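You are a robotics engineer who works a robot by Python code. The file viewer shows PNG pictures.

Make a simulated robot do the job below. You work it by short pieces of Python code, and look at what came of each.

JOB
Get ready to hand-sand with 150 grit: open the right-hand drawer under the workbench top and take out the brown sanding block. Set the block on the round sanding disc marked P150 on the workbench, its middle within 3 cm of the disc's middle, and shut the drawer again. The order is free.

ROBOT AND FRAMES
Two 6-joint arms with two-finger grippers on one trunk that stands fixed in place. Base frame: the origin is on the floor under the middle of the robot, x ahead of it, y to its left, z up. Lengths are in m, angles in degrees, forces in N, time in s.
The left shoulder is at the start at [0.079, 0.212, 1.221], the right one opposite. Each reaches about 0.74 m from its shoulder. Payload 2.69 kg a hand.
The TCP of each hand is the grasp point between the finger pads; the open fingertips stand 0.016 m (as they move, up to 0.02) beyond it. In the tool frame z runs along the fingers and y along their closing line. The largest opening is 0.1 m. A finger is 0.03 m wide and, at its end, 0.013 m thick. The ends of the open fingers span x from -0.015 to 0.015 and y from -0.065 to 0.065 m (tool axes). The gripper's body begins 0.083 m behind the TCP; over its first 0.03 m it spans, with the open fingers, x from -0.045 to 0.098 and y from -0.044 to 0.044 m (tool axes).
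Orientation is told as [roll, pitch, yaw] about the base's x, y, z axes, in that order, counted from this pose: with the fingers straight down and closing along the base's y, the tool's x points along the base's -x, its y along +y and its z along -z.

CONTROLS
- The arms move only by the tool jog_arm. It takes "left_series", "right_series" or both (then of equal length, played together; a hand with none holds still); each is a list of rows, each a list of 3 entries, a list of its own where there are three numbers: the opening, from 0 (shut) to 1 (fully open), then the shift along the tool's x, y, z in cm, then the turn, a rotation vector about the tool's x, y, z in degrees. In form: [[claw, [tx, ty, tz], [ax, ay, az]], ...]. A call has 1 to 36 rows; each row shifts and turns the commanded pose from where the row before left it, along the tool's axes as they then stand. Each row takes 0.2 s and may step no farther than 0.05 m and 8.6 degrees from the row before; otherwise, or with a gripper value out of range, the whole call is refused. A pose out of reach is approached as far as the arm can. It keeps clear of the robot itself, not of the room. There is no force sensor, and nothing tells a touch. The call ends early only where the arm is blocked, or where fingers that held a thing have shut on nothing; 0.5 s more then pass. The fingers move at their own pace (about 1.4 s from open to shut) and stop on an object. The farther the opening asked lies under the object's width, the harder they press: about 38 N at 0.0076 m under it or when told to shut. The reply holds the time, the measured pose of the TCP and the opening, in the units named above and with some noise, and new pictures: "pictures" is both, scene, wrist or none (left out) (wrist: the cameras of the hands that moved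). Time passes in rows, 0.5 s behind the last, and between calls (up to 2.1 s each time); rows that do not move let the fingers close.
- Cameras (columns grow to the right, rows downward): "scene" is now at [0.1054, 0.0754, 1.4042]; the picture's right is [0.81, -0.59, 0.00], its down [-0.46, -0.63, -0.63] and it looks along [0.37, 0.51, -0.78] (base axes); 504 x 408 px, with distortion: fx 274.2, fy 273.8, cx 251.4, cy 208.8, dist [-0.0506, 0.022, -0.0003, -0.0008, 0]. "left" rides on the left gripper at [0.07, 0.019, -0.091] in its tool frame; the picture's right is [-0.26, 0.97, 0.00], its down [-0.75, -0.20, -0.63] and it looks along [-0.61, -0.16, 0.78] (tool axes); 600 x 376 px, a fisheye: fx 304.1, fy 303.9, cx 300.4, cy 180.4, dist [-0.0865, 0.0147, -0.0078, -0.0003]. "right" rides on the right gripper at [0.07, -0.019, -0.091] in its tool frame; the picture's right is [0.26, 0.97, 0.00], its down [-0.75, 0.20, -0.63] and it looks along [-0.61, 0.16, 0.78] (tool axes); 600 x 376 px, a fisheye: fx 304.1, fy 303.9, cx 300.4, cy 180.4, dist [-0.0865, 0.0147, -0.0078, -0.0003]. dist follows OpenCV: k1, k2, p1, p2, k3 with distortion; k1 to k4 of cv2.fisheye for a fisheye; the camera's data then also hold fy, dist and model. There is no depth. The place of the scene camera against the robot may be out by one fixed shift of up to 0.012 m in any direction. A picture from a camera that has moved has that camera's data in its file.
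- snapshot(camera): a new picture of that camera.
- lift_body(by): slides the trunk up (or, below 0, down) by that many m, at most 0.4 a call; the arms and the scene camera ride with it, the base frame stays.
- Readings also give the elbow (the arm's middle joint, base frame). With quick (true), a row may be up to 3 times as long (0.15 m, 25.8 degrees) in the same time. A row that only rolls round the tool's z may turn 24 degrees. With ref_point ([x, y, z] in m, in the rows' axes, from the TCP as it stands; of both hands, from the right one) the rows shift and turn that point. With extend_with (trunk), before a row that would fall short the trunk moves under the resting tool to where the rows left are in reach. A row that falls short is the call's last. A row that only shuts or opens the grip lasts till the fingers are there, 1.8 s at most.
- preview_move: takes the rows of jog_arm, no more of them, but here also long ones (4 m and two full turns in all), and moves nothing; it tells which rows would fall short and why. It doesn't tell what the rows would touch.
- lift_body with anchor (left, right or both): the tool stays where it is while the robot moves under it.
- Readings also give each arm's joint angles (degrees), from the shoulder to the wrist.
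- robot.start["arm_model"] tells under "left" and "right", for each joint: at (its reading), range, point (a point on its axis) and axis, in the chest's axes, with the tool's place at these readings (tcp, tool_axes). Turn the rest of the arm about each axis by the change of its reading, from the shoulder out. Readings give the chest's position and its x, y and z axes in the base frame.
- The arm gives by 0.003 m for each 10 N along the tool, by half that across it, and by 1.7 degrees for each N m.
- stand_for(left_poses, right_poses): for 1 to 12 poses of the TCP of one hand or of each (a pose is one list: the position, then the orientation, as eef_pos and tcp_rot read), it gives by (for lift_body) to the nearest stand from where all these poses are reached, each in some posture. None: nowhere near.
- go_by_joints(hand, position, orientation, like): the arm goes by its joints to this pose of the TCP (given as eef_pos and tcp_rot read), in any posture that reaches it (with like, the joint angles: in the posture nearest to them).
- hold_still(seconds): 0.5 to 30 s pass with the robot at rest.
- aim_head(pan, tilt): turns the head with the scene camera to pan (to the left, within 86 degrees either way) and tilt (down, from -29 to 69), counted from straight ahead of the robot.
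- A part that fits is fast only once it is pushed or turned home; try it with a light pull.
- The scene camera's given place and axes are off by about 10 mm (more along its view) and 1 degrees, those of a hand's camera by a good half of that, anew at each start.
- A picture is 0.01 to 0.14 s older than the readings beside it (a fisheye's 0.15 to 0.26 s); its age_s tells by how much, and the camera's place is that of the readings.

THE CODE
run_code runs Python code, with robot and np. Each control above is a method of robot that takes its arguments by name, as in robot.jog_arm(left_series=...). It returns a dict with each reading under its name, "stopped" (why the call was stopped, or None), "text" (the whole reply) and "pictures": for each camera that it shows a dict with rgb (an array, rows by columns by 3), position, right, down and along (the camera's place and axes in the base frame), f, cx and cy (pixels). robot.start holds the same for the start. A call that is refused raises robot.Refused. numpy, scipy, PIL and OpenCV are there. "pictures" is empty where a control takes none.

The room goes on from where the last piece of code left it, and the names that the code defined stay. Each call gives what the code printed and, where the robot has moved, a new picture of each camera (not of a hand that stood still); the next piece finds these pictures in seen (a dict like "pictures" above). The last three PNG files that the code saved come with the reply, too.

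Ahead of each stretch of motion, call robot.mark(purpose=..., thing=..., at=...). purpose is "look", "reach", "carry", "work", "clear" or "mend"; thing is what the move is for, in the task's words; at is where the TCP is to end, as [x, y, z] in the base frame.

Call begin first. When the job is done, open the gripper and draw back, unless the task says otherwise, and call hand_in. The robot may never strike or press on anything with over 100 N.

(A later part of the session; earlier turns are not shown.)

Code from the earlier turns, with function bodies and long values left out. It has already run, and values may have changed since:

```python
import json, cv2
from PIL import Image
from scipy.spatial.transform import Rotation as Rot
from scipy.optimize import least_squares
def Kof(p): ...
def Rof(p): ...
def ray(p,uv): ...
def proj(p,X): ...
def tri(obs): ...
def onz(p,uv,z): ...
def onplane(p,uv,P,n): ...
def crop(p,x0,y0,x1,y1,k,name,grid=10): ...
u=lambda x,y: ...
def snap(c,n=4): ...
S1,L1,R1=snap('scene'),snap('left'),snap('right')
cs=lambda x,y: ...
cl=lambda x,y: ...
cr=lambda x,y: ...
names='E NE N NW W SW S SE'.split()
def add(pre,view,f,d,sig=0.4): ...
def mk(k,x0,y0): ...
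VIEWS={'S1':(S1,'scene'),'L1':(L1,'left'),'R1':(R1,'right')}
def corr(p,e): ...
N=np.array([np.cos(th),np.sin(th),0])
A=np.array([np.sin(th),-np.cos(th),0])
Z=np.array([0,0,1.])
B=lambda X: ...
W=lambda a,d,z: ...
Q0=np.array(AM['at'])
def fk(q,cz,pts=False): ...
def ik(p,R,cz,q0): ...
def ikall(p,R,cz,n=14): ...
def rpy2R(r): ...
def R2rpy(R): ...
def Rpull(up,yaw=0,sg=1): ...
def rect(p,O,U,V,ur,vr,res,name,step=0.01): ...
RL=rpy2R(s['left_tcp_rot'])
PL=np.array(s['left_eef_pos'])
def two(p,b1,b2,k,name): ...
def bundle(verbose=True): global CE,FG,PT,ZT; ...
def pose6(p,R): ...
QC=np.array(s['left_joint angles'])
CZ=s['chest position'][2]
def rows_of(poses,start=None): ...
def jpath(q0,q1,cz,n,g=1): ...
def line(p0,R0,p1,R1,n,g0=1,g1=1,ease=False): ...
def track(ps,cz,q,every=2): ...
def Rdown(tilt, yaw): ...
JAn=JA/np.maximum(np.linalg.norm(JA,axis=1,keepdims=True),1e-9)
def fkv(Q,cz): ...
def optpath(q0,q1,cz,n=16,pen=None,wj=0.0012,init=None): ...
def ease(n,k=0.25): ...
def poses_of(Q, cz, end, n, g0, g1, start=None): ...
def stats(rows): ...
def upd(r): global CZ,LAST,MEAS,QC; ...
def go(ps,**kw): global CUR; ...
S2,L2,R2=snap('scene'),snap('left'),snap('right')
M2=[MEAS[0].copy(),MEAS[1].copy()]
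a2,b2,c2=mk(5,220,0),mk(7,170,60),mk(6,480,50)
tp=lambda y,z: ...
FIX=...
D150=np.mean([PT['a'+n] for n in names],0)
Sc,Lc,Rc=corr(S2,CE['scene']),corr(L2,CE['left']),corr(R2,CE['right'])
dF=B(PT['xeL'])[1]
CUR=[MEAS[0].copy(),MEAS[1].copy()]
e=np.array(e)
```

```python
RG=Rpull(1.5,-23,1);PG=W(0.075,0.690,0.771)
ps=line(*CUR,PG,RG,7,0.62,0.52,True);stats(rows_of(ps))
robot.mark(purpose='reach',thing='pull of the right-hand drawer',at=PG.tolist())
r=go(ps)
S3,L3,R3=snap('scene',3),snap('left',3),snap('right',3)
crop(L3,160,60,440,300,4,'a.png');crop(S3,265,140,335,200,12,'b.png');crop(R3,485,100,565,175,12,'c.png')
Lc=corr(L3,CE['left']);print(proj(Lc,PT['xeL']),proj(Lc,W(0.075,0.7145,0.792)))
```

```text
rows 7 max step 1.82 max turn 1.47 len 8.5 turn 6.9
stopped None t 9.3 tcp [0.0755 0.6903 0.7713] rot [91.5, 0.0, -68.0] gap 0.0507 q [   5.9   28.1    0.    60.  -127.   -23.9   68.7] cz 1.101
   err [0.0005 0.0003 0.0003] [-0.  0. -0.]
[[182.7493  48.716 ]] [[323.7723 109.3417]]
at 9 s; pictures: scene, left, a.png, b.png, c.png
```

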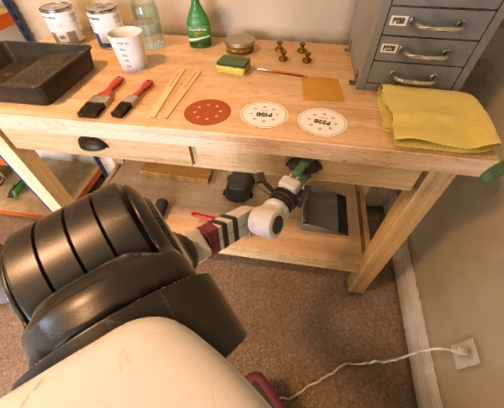

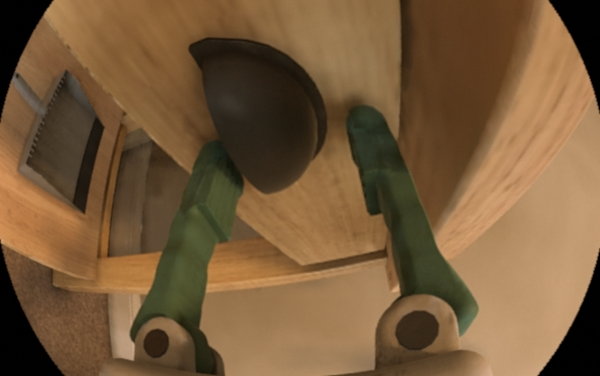

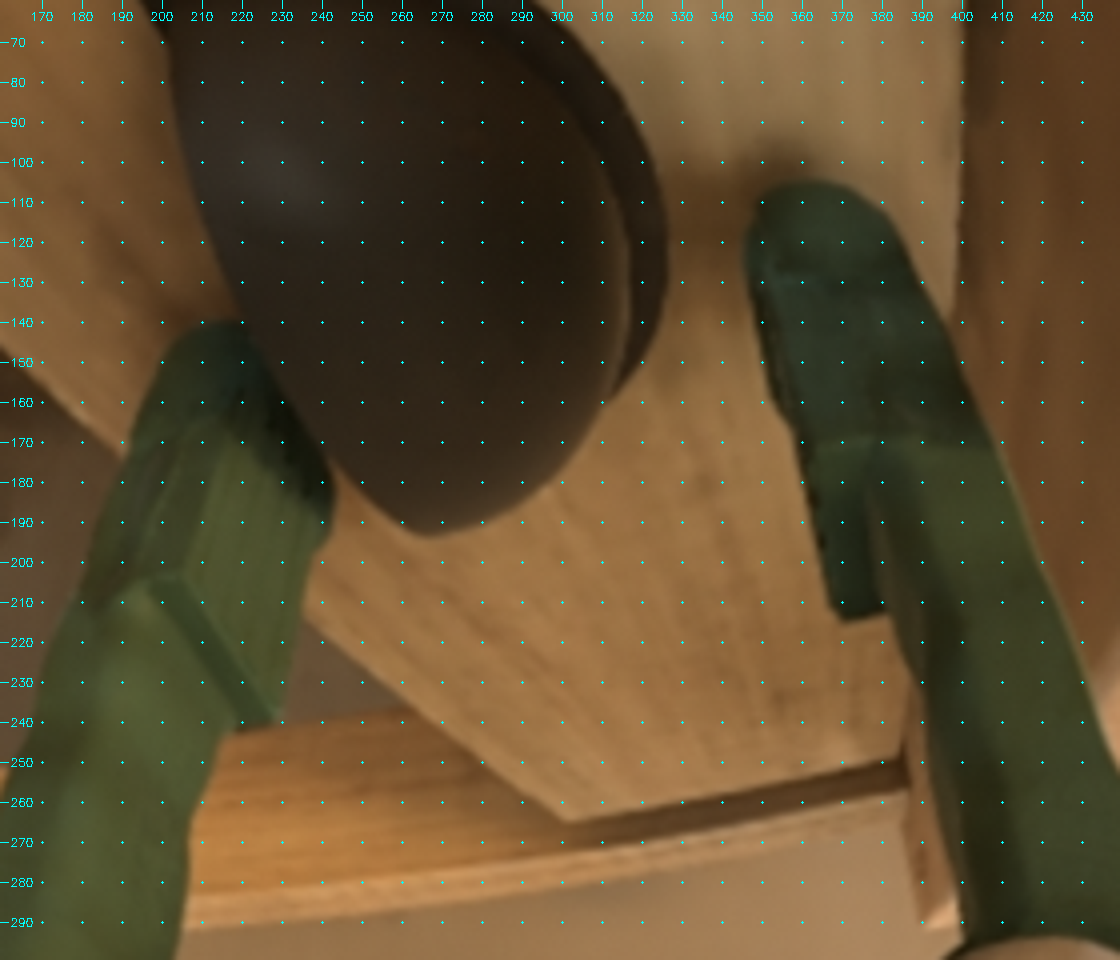

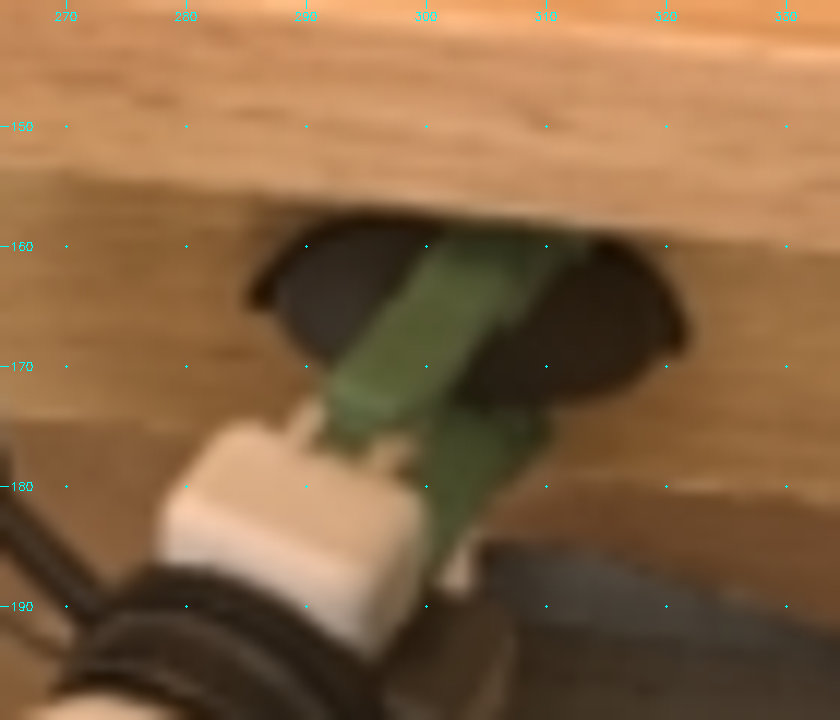

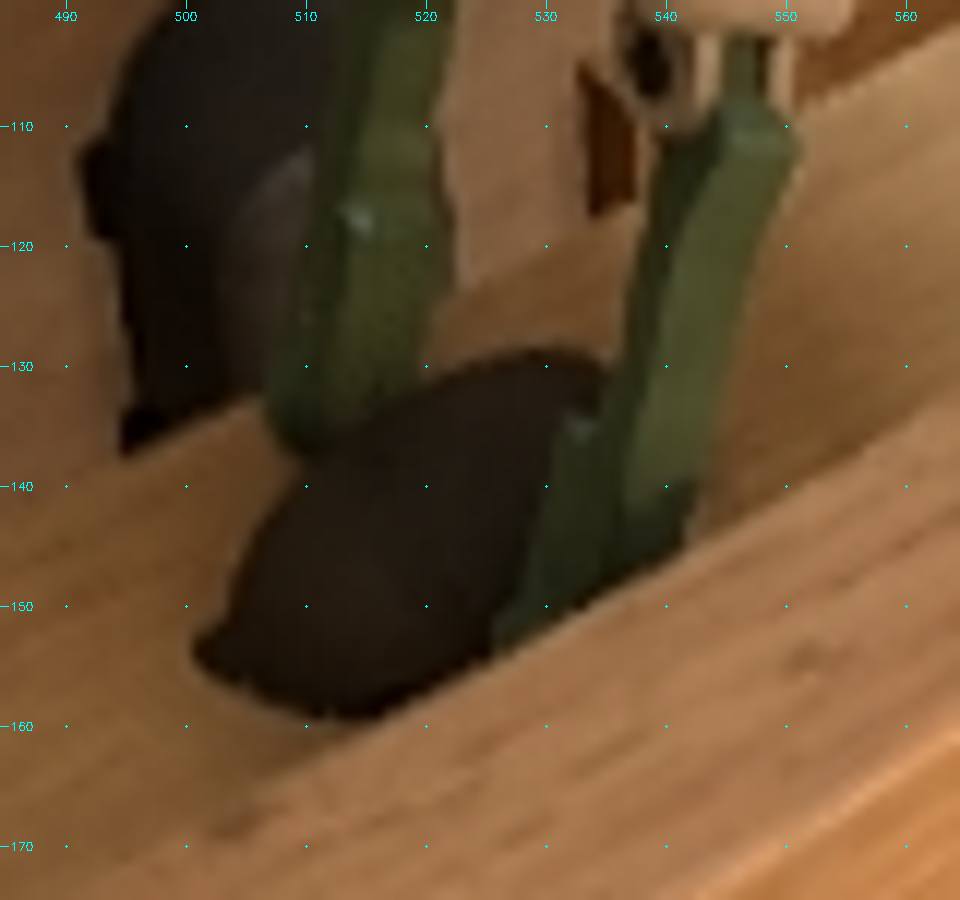

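```python
Lc2=corr(L2,CE['left'])
X,e=tri([(Lc2,a2(90,63)),(Lc,(188.5,46.5))]);print(B(X),e)
ims=[np.hstack([rect(c,N*d,A,Z,(0.01,0.14),(0.735,0.835),0.0002,None) for c in(Lc2,Lc)]) for d in(0.7145,)]
Image.fromarray(np.vstack(ims)).save('a.png')
print(B(Lc['position']))
```

```text
[0.0268 0.7204 0.7529] [0.0003, 0.0003]
[-0.0237  0.631   0.7945]
at 9 s; pictures: a.png
```

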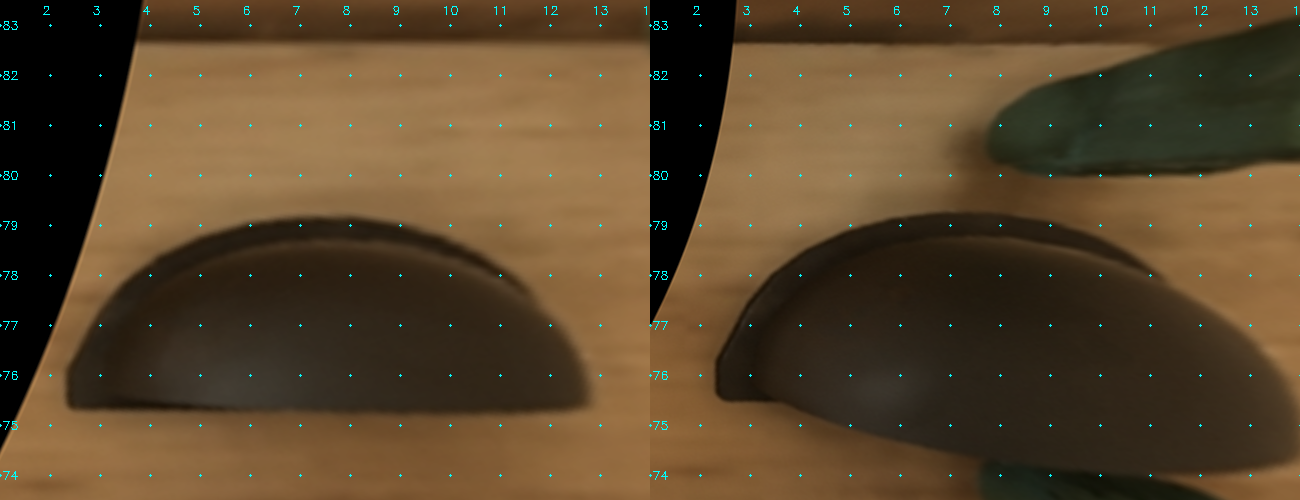

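```python
def warp(p,O,U,V,ur,vr,res):
    us=np.arange(ur[0],ur[1],res);vs=np.arange(vr[1],vr[0],-res);uu,vv=np.meshgrid(us,vs)
    uv=proj(p,O+uu.reshape(-1,1)*U+vv.reshape(-1,1)*V).reshape(len(vs),len(us),2).astype(np.float32)
    return cv2.remap(p['rgb'].astype(np.float32),uv[...,0],uv[...,1],cv2.INTER_CUBIC),us,vs
for d in(0.712,0.715,0.718,0.721,0.724):
    out=[]
    for c in(Lc2,Lc):
        w,us,vs=warp(c,N*d,A,Z,(0.0,0.13),(0.74,0.7965),0.0002);m=w[...,0]<85
        P=np.array([(us[j],vs[np.argmax(m[:,j])]) for j in range(len(us)) if m[:,j].any() and 0.032<us[j]<0.108])
        col=np.where(m[:len(vs)-60].any(0))[0][0];zb=vs[np.where(m[:,col+15])[0][-1]]
        o=least_squares(lambda x:np.hypot((P[:,0]-x[0])/x[1],(P[:,1]-zb)/(x[2]-zb))-1,[0.075,0.05,0.79])
        out.append(np.r_[o.x,us[col],zb])
    print(d,out[0],out[1],out[1]-out[0])
```

```text
0.712 [0.0725 0.0595 0.7914 0.     0.7401] [0.0705 0.0455 0.7943 0.     0.7601] [-0.002  -0.014   0.0029  0.      0.02  ]
0.715 [0.0749 0.0602 0.7918 0.     0.7401] [0.0739 0.0485 0.7942 0.     0.7571] [-0.001  -0.0117  0.0024  0.      0.017 ]
0.718 [0.0771 0.0605 0.7922 0.     0.7401] [0.0775 0.0516 0.7941 0.     0.7543] [ 0.0004 -0.0089  0.0019  0.      0.0142]
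0.721 [0.0793 0.062  0.7926 0.     0.7401] [0.0815 0.0552 0.794  0.     0.7515] [ 0.0021 -0.0068  0.0014  0.      0.0114]
0.724 [0.0822 0.0676 0.793  0.     0.7401] [0.0862 0.0594 0.794  0.     0.7489] [ 0.004  -0.0082  0.0011  0.      0.0088]
at 9 s; pictures: none, as the robot has not moved
```

```python
PG=W(0.0765,0.6935,0.7705)
robot.mark(purpose='reach',thing='pull of the right-hand drawer',at=PG.tolist())
r=go([(PG,RG,0.45),(PG,RG,0.15)])
```

```text
stopped None t 11.1 tcp [0.0759 0.694  0.7693] rot [91.4, -0.1, -68.1] gap 0.0292 q [   6.6   28.2    0.    58.9 -127.7  -23.9   69.5] cz 1.1
   err [-0.0006  0.0005 -0.0012] [-0.13  0.06 -0.1 ]
at 11 s; pictures: scene, left
```

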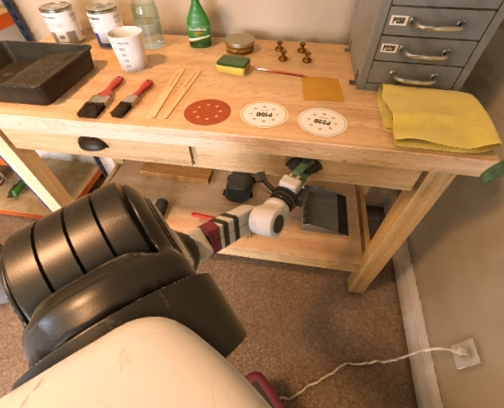

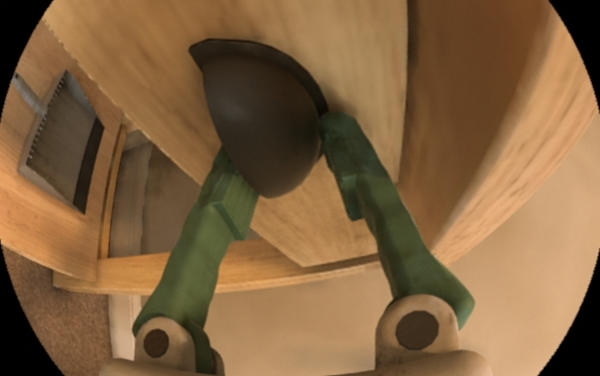

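```python
K=0.23
robot.mark(purpose='work',thing='right-hand drawer',at=(PG-N*K).tolist())
ps=[(PG-N*K*t,RG,0.15) for t in ease(18,0.3)];stats(rows_of(ps))
r=go(ps)
S4,L4,R4=snap('scene'),snap('left',2),snap('right')
crop(S4,130,110,450,300,5,'a.png');crop(R4,300,0,600,260,5,'b.png')
```

```text
rows 18 max step 1.63 max turn 0.0 len 23.0 turn 0.0
stopped None t 15.0 tcp [0.0763 0.4661 0.7675] rot [91.3, 0.0, -68.0] gap 0.0292 q [ -26.9    0.5    0.    97.9 -140.9  -23.4   55.1] cz 1.0993
   err [-0.0002  0.0026 -0.003 ] [-0.07  0.19  0.  ]
at 15 s; pictures: scene, left, a.png, b.png
```

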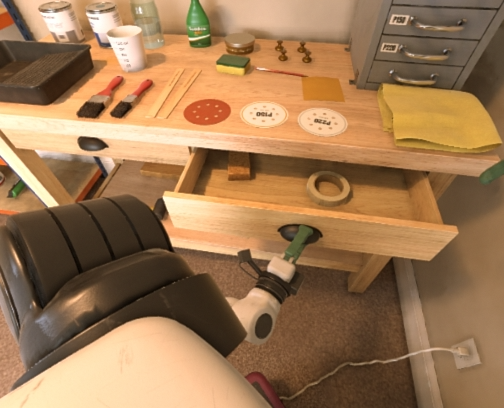

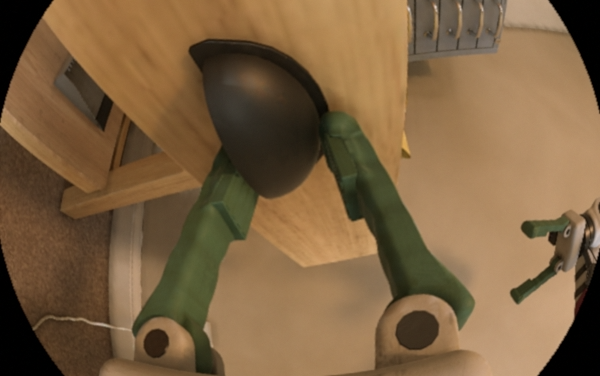

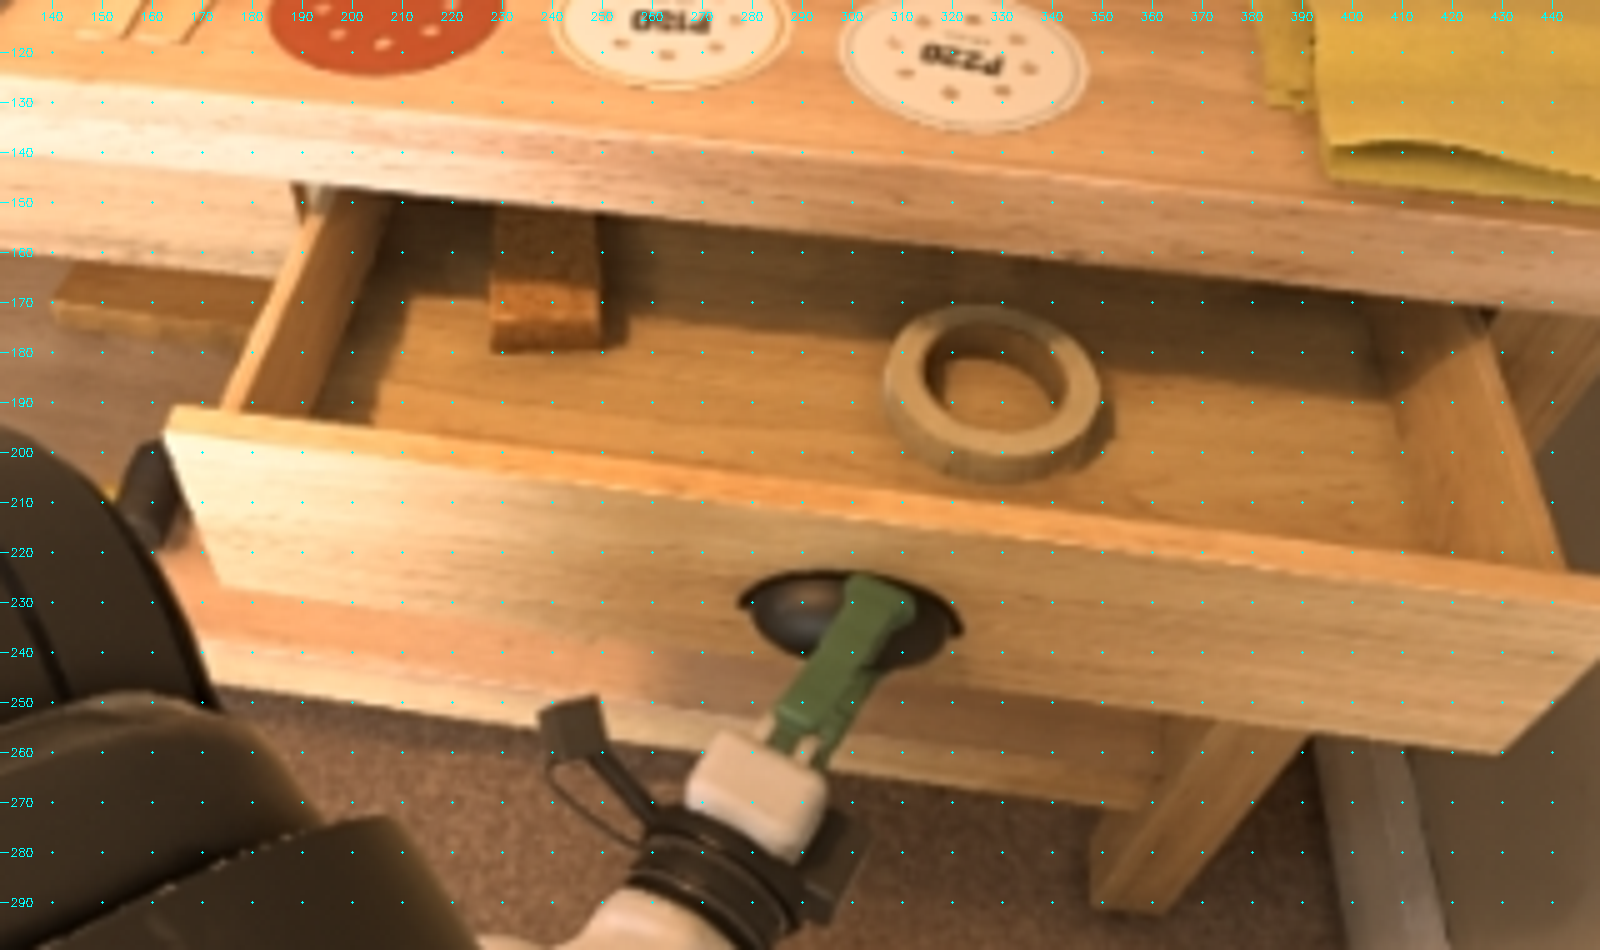

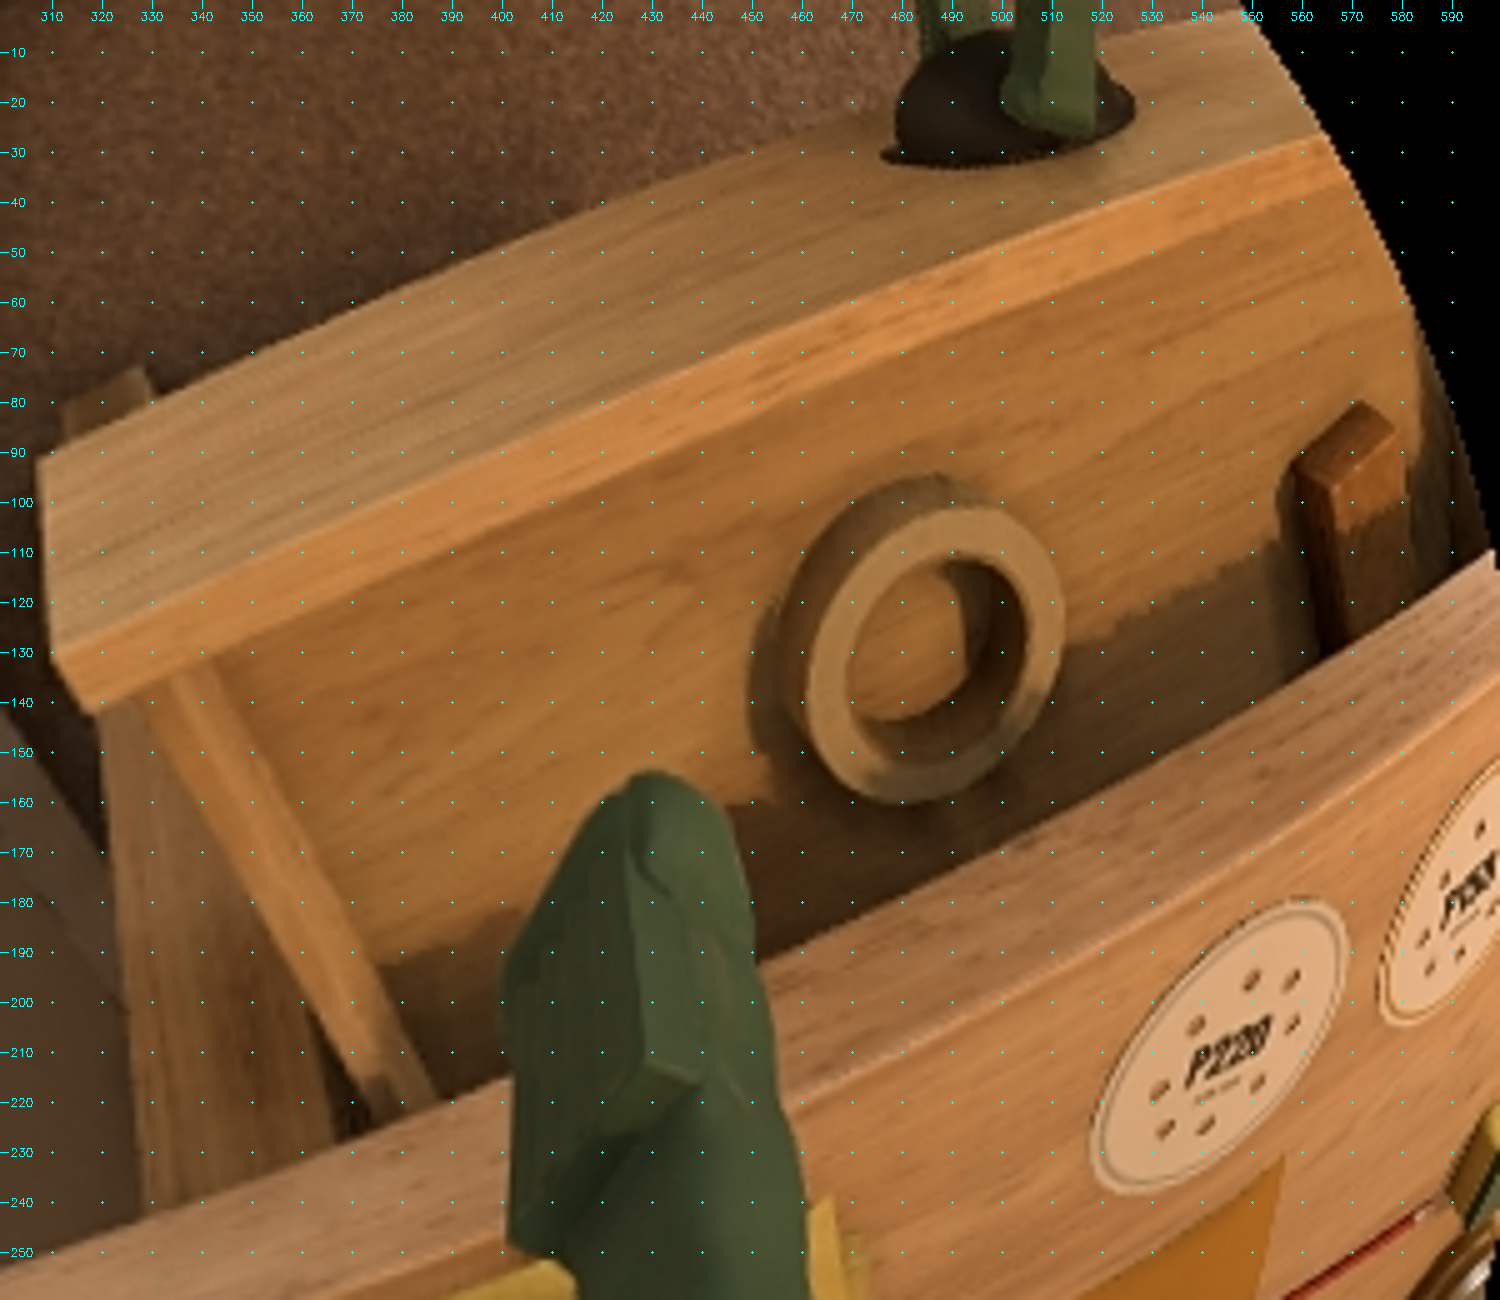

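```python
Sc,Rc=corr(S4,CE['scene']),corr(R4,CE['right'])
sa,ra=mk(5,130,110),mk(5,300,0)
for nm,a_,b_ in[('nbl',(492,352),(1362,401)),('nbr',(601,348),(1293,461)),('ntl',(491,320),(1397,431)),('ntr',(601,316),(1329,492)),('disc',(668,22),(1470,886))]:
    X,e=tri([(Sc,sa(*a_)),(Rc,ra(*b_))]);print(nm,B(X),e)
print([B(onz(Sc,sa(*q),0.752)) for q in[(497,208),(596,215)]])
print('front top',[B(onz(Sc,sa(*q),0.8265)) for q in[(165,432),(175,406),(800,515),(800,485)]])
print('left wall',[B(onz(Sc,sa(*q),0.815)) for q in[(240,410),(350,200)]])
crop(S4,215,140,265,190,18,'a.png',5);crop(R4,545,70,600,140,14,'b.png',5)
```

```text
nbl [-0.1335  0.6646  0.7206] [0.0009, 0.0009]
nbr [-0.072   0.6737  0.7233] [0.0003, 0.0003]
ntl [-0.1323  0.6652  0.746 ] [0.0013, 0.0013]
ntr [-0.0719  0.6746  0.7479] [0.0006, 0.0006]
disc [-0.0492  0.7609  0.879 ] [0.0002, 0.0002]
[array([-0.1467,  0.7512,  0.752 ]), array([-0.0876,  0.7536,  0.752 ])]
front top [array([-0.2363,  0.4917,  0.8265]), array([-0.2374,  0.5072,  0.8265]), array([0.0433, 0.4877, 0.8265]), array([0.0422, 0.5039, 0.8265])]
left wall [array([-0.2134,  0.519 ,  0.815 ]), array([-0.2045,  0.6716,  0.815 ])]
at 15 s; pictures: a.png, b.png
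```

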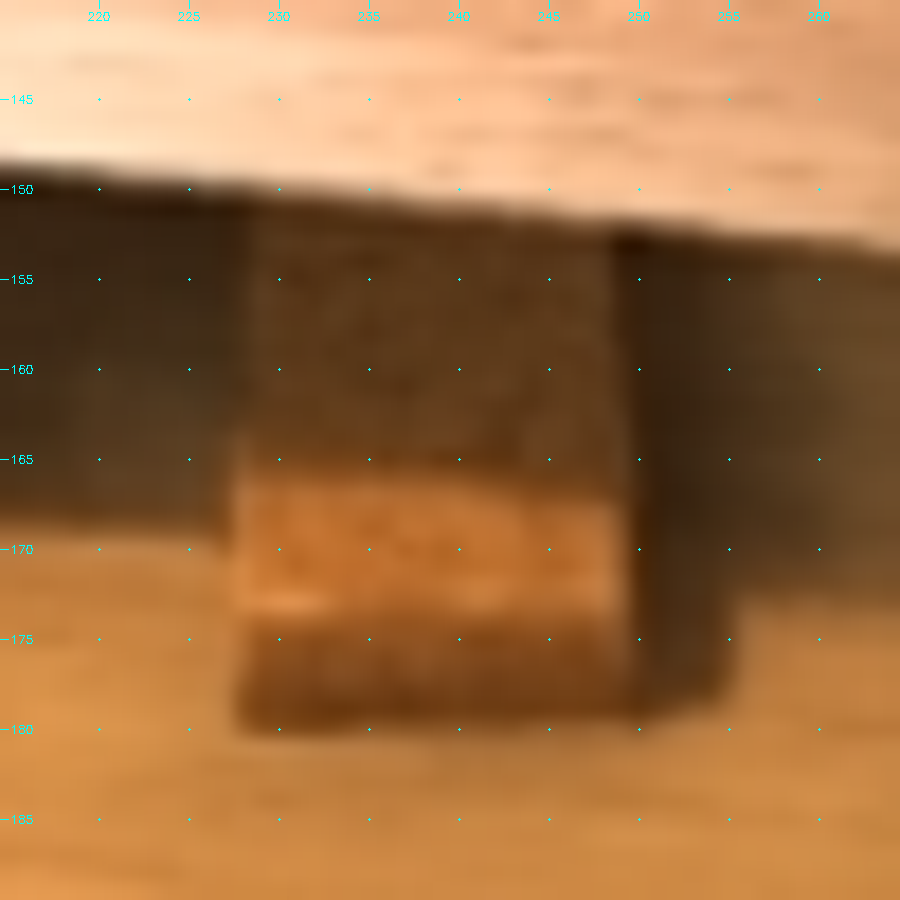

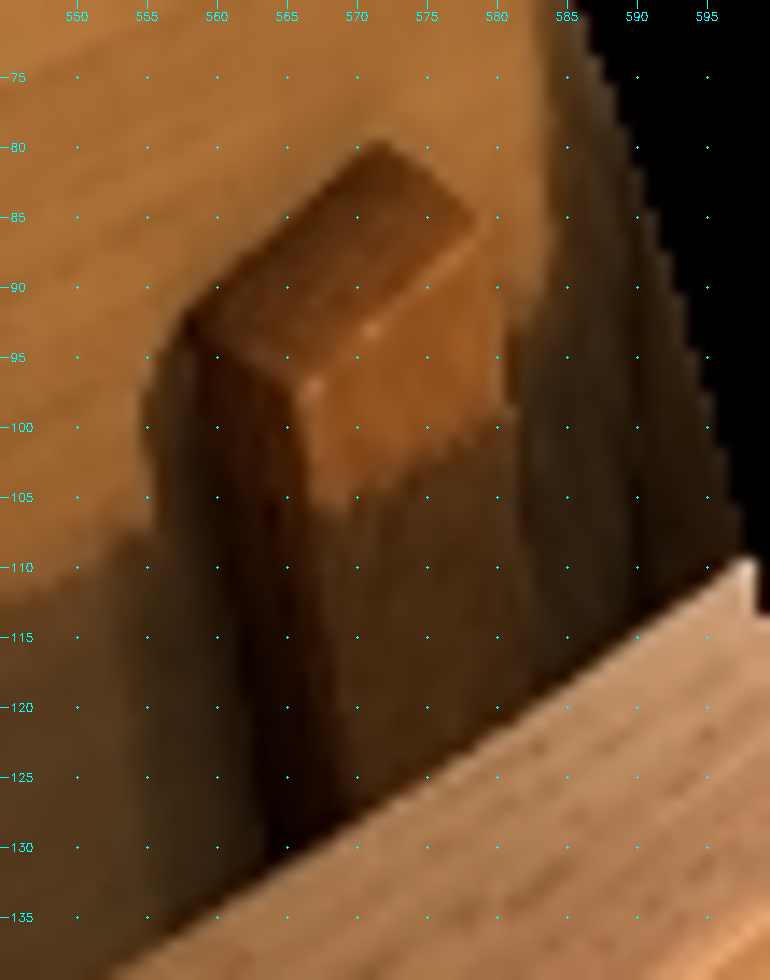

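```python
def boxes(K):
    f=0.719-K
    return dict(top=([-1.1,0.662,0.831],[0.5,1.3,0.881]),front=([-0.24,f,0.708],[0.386,f+0.018,0.827]),
      lwall=([-0.228,f,0.71],[-0.205,1.0,0.82]),rwall=([0.35,f,0.71],[0.375,1.0,0.82]),floor=([-0.23,f,0.705],[0.375,1.0,0.721]),
      pull=([0.028,f-0.028,0.753],[0.122,f,0.79]),tape=([0.085,0.615+0.23-K,0.72],[0.2,0.735+0.23-K,0.748]),ldrawer=([-1,0.717,0.70],[-0.23,0.9,0.83]))
def armpts(q,cz,g):
    p,R,P=fk(q,cz,True);out=[]
    def seg(a,b,r,n,nm):
        for t in np.linspace(0,1,n): out.append((nm,a+(b-a)*t,r))
    seg(P[1],P[3],0.06,6,'upper');seg(P[3],P[4],0.05,3,'fore')
    # forearm tube along joint-5 axis
    Rr=np.eye(3)
    for i in(0,1,3): Rr=Rr@Rot.from_rotvec(JAn[i]*np.radians(q[i]-Q0[i])).as_matrix()
    e=P[4]-Rr@JAn[4]*0.10;seg(P[4],e,0.042,4,'fore');seg(e,P[5],0.045,4,'fore');seg(P[4],P[5],0.042,6,'fore')
    seg(P[5],p-R[:,2]*0.15,0.045,3,'wrist')
    for x in(-0.045,0,0.05,0.098):
        for y in(-0.044,0,0.044):
            for z in(-0.083,-0.113): out.append(('body' if x<0.06 else 'cam',p+R@[x,y,z],0))
    for y in(-0.02,0.02):
        for z in(-0.11,-0.15): out.append(('box',p+R@[-0.055,y,z],0))
    for sy in(-1,1):
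        for x in(-0.0085,0.0085): seg(p+R@[x,sy*(g*0.05+0.007),0.0135],p+R@[x,sy*0.037,-0.074],0.0065,7,'finger')
    return out
def clear(q,cz,g,K,skip=(),top=3):
    ap=armpts(q,cz,g);X=B([a[1] for a in ap]);r=np.array([a[2] for a in ap]);res={}
    for bn,(lo,hi) in boxes(K).items():
        dd=np.maximum(np.array(lo)-X,X-np.array(hi));d=np.linalg.norm(np.maximum(dd,0),axis=1)+np.minimum(dd.max(1),0)-r
        for a,v in zip(ap,d):
            k=(a[0],bn)
            if k not in skip: res[k]=min(res.get(k,9),v)
    return [('%s/%s'%k,round(float(v),3)) for k,v in sorted(res.items(),key=lambda kv:kv[1])[:top]]
for yaw1,up1 in((-23,1.5),(-28,1.5),(-32,1.5),(-36,1.5),(-28,-3),(-32,-3)):
    ks=np.arange(0.24,0.361,0.01);ps=[]
    for k in ks:
        t=min(1,(k-0.23)/0.08);ps.append((PG-N*k,Rpull(1.5+(up1-1.5)*t,-23+(yaw1+23)*t,1),0.15))
    print(yaw1,up1,robot.preview_move(left_series=rows_of(ps))['text'][:140]);track(ps[:9],CZ,QC,3)
for K_ in(0.27,0.285,0.30):
    for tilt in(30,35,40):
        p=W(-0.110,0.669+0.23-K_+0.045,0.739);q,e=ik(p,Rdown(tilt,55),CZ,[0,40,0,110,20,-90,40])
        print(K_,tilt,q.round(0),round(e,4),clear(q,CZ,0.85,K_,top=5))
```

```text
-23 1.5 left hand would fall short: row 6, 7, 8, 9, 10, 11, 12, 13 (row 6: the arm would meet the robot's body; short by 0.01 m and 0.0 degrees; no 
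    3 [0.076 0.434 0.77 ] [ -32.   -4.    0.  101. -151.  -23.   62.] 0.0
    6 [0.076 0.403 0.77 ] [ -37.   -9.    0.  105. -164.  -23.   71.] 0.0
    9 [0.076 0.373 0.77 ] [ -39.  -13.    0.  105. -164.  -24.   69.] 0.0254
-28 1.5 left hand would fall short: row 6, 7, 8, 9, 10, 11, 12, 13 (row 6: joint 4 at its end (1 is at the shoulder); short by 0.005 m and 0.0 degre
    3 [0.076 0.434 0.77 ] [ -32.   -3.    0.  102. -153.  -22.   64.] 0.0
    6 [0.076 0.403 0.77 ] [ -37.   -6.    0.  106. -164.  -20.   74.] 0.0057
    9 [0.076 0.373 0.77 ] [ -40.   -8.    0.  109. -164.  -18.   72.] 0.0322
-32 1.5 left hand would fall short: row 6, 7, 8, 9, 10, 11, 12, 13 (row 6: joint 4 at its end (1 is at the shoulder); short by 0.01 m and 1.0 degree
    3 [0.076 0.434 0.77 ] [ -32.   -1.    0.  103. -154.  -21.   67.] 0.0
    6 [0.076 0.403 0.77 ] [ -37.   -3.    0.  108. -164.  -18.   76.] 0.0104
    9 [0.076 0.373 0.77 ] [ -40.   -4.    0.  111. -164.  -14.   75.] 0.0375
-36 1.5 left hand would fall short: row 5, 6, 7, 8, 9, 10, 11, 12, 13 (row 5: joint 4 at its end (1 is at the shoulder); short by 0.004 m and 1.0 de
    3 [0.076 0.434 0.77 ] [ -32.    0.    0.  103. -155.  -20.   69.] 0.0
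    6 [0.076 0.403 0.77 ] [ -36.    0.    0.  109. -164.  -16.   78.] 0.0152
    9 [0.076 0.373 0.77 ] [ -40.    1.    0.  114. -164.  -10.   79.] 0.0427
-28 -3 left hand would fall short: row 7, 8, 9, 10, 11, 12, 13 (row 7: joint 4 at its end (1 is at the shoulder); short by 0.011 m and 1.0 degrees;
    3 [0.076 0.434 0.77 ] [ -32.   -3.    0.  103. -151.  -20.   62.] 0.0
    6 [0.076 0.403 0.77 ] [ -38.   -6.    0.  110. -164.  -15.   73.] 0.0018
    9 [0.076 0.373 0.77 ] [ -41.   -9.    0.  113. -164.  -11.   72.] 0.0271
-32 -3 left hand would fall short: row 6, 7, 8, 9, 10, 11, 12, 13 (row 6: joint 4 at its end (1 is at the shoulder); short by 0.006 m and 1.0 degre
    3 [0.076 0.434 0.77 ] [ -33.   -2.    0.  104. -152.  -19.   64.] 0.0
    6 [0.076 0.403 0.77 ] [ -38.   -3.    0.  111. -164.  -13.   75.] 0.0061
    9 [0.076 0.373 0.77 ] [ -41.   -4.    0.  116. -164.   -7.   75.] 0.0315
0.27 30 [  1.  44.   0.  95.  19. -79.  60.] 0.0 [('box/top', -0.008), ('finger/floor', -0.004), ('body/top', -0.002), ('fore/front', 0.007), ('wrist/top', 0.017)]
0.27 35 [ -1.  42.   0.  96.  12. -75.  62.] 0.0 [('finger/floor', -0.004), ('body/top', -0.002), ('box/top', 0.002), ('fore/front', 0.003), ('fore/lwall', 0.016)]
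0.27 40 [ -2.  39.   0.  96.   4. -72.  63.] 0.0 [('fore/front', -0.011), ('finger/floor', -0.004), ('body/top', -0.001), ('box/top', 0.013), ('fore/lwall', 0.017)]
0.285 30 [ -2.  44.   0.  99.  18. -80.  62.] 0.0 [('finger/floor', -0.004), ('body/top', -0.002), ('fore/front', 0.004), ('box/top', 0.007), ('fore/lwall', 0.015)]
0.285 35 [ -3.  41.   0. 100.  10. -77.  63.] 0.0 [('finger/floor', -0.004), ('fore/front', -0.001), ('body/top', 0.006), ('fore/lwall', 0.01), ('box/top', 0.017)]
0.285 40 [ -5.  38.   0. 100.   3. -73.  64.] 0.0 [('fore/front', -0.012), ('finger/floor', -0.004), ('fore/lwall', 0.012), ('body/top', 0.014), ('cam/floor', 0.019)]
0.3 30 [ -4.  43.   0. 103.  17. -81.  63.] 0.0 [('finger/floor', -0.004), ('fore/front', 0.001), ('fore/lwall', 0.011), ('body/top', 0.013), ('box/top', 0.022)]
0.3 35 [ -6.  40.   0. 103.   9. -79.  64.] 0.0 [('fore/front', -0.005), ('finger/floor', -0.004), ('fore/lwall', 0.006), ('body/top', 0.021), ('cam/floor', 0.03)]
0.3 40 [ -7.  37.   0. 103.   1. -75.  64.] 0.0 [('fore/front', -0.013), ('finger/floor', -0.004), ('fore/lwall', 0.007), ('cam/floor', 0.019), ('body/top', 0.029)]
at 15 s; pictures: scene
```

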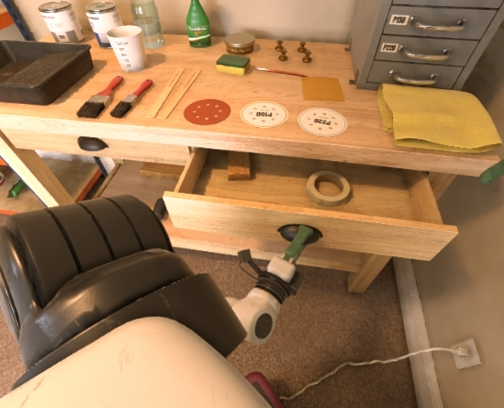

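```python
P_,R_=MEAS
a=rect(Sc,P_,-R_[:,0],R_[:,2],(-0.13,0.09),(-0.28,0.04),0.0003,None)
S2c,R2c=corr(S2,CE['scene']),corr(R2,CE['right'])
b=rect(S2c,M2[0],-M2[1][:,0],M2[1][:,2],(-0.13,0.09),(-0.28,0.04),0.0003,None)
Image.fromarray(np.hstack([a,b])).save('a.png')
P3=W(0.0755,0.6903,0.7713);R3c=corr(R3,CE['right'])
a=rect(R3c,P3-0.045*RG[:,0],RG[:,1],RG[:,2],(-0.09,0.13),(-0.28,0.04),0.0003,None)
S1c=corr(S1,CE['scene'])
b=rect(S1c,PL,-RL[:,0],RL[:,2],(-0.15,0.09),(-0.28,0.04),0.0003,None)
Image.fromarray(np.hstack([a,b])).save('b.png')
print('cams in tool',R_.T@(Sc['position']-P_),M2[1].T@(S2c['position']-M2[0]),RG.T@(R3c['position']-P3),RL.T@(S1c['position']-PL))
crop(L4,490,180,600,320,8,'c.png',0)
```

```text
cams in tool [-0.0818  0.5171 -0.3201] [-0.1498  0.5818 -0.384 ] [-0.3555  0.3449 -0.2102] [ 0.2644 -0.3164 -0.3018]
at 15 s; pictures: a.png, b.png, c.png
```

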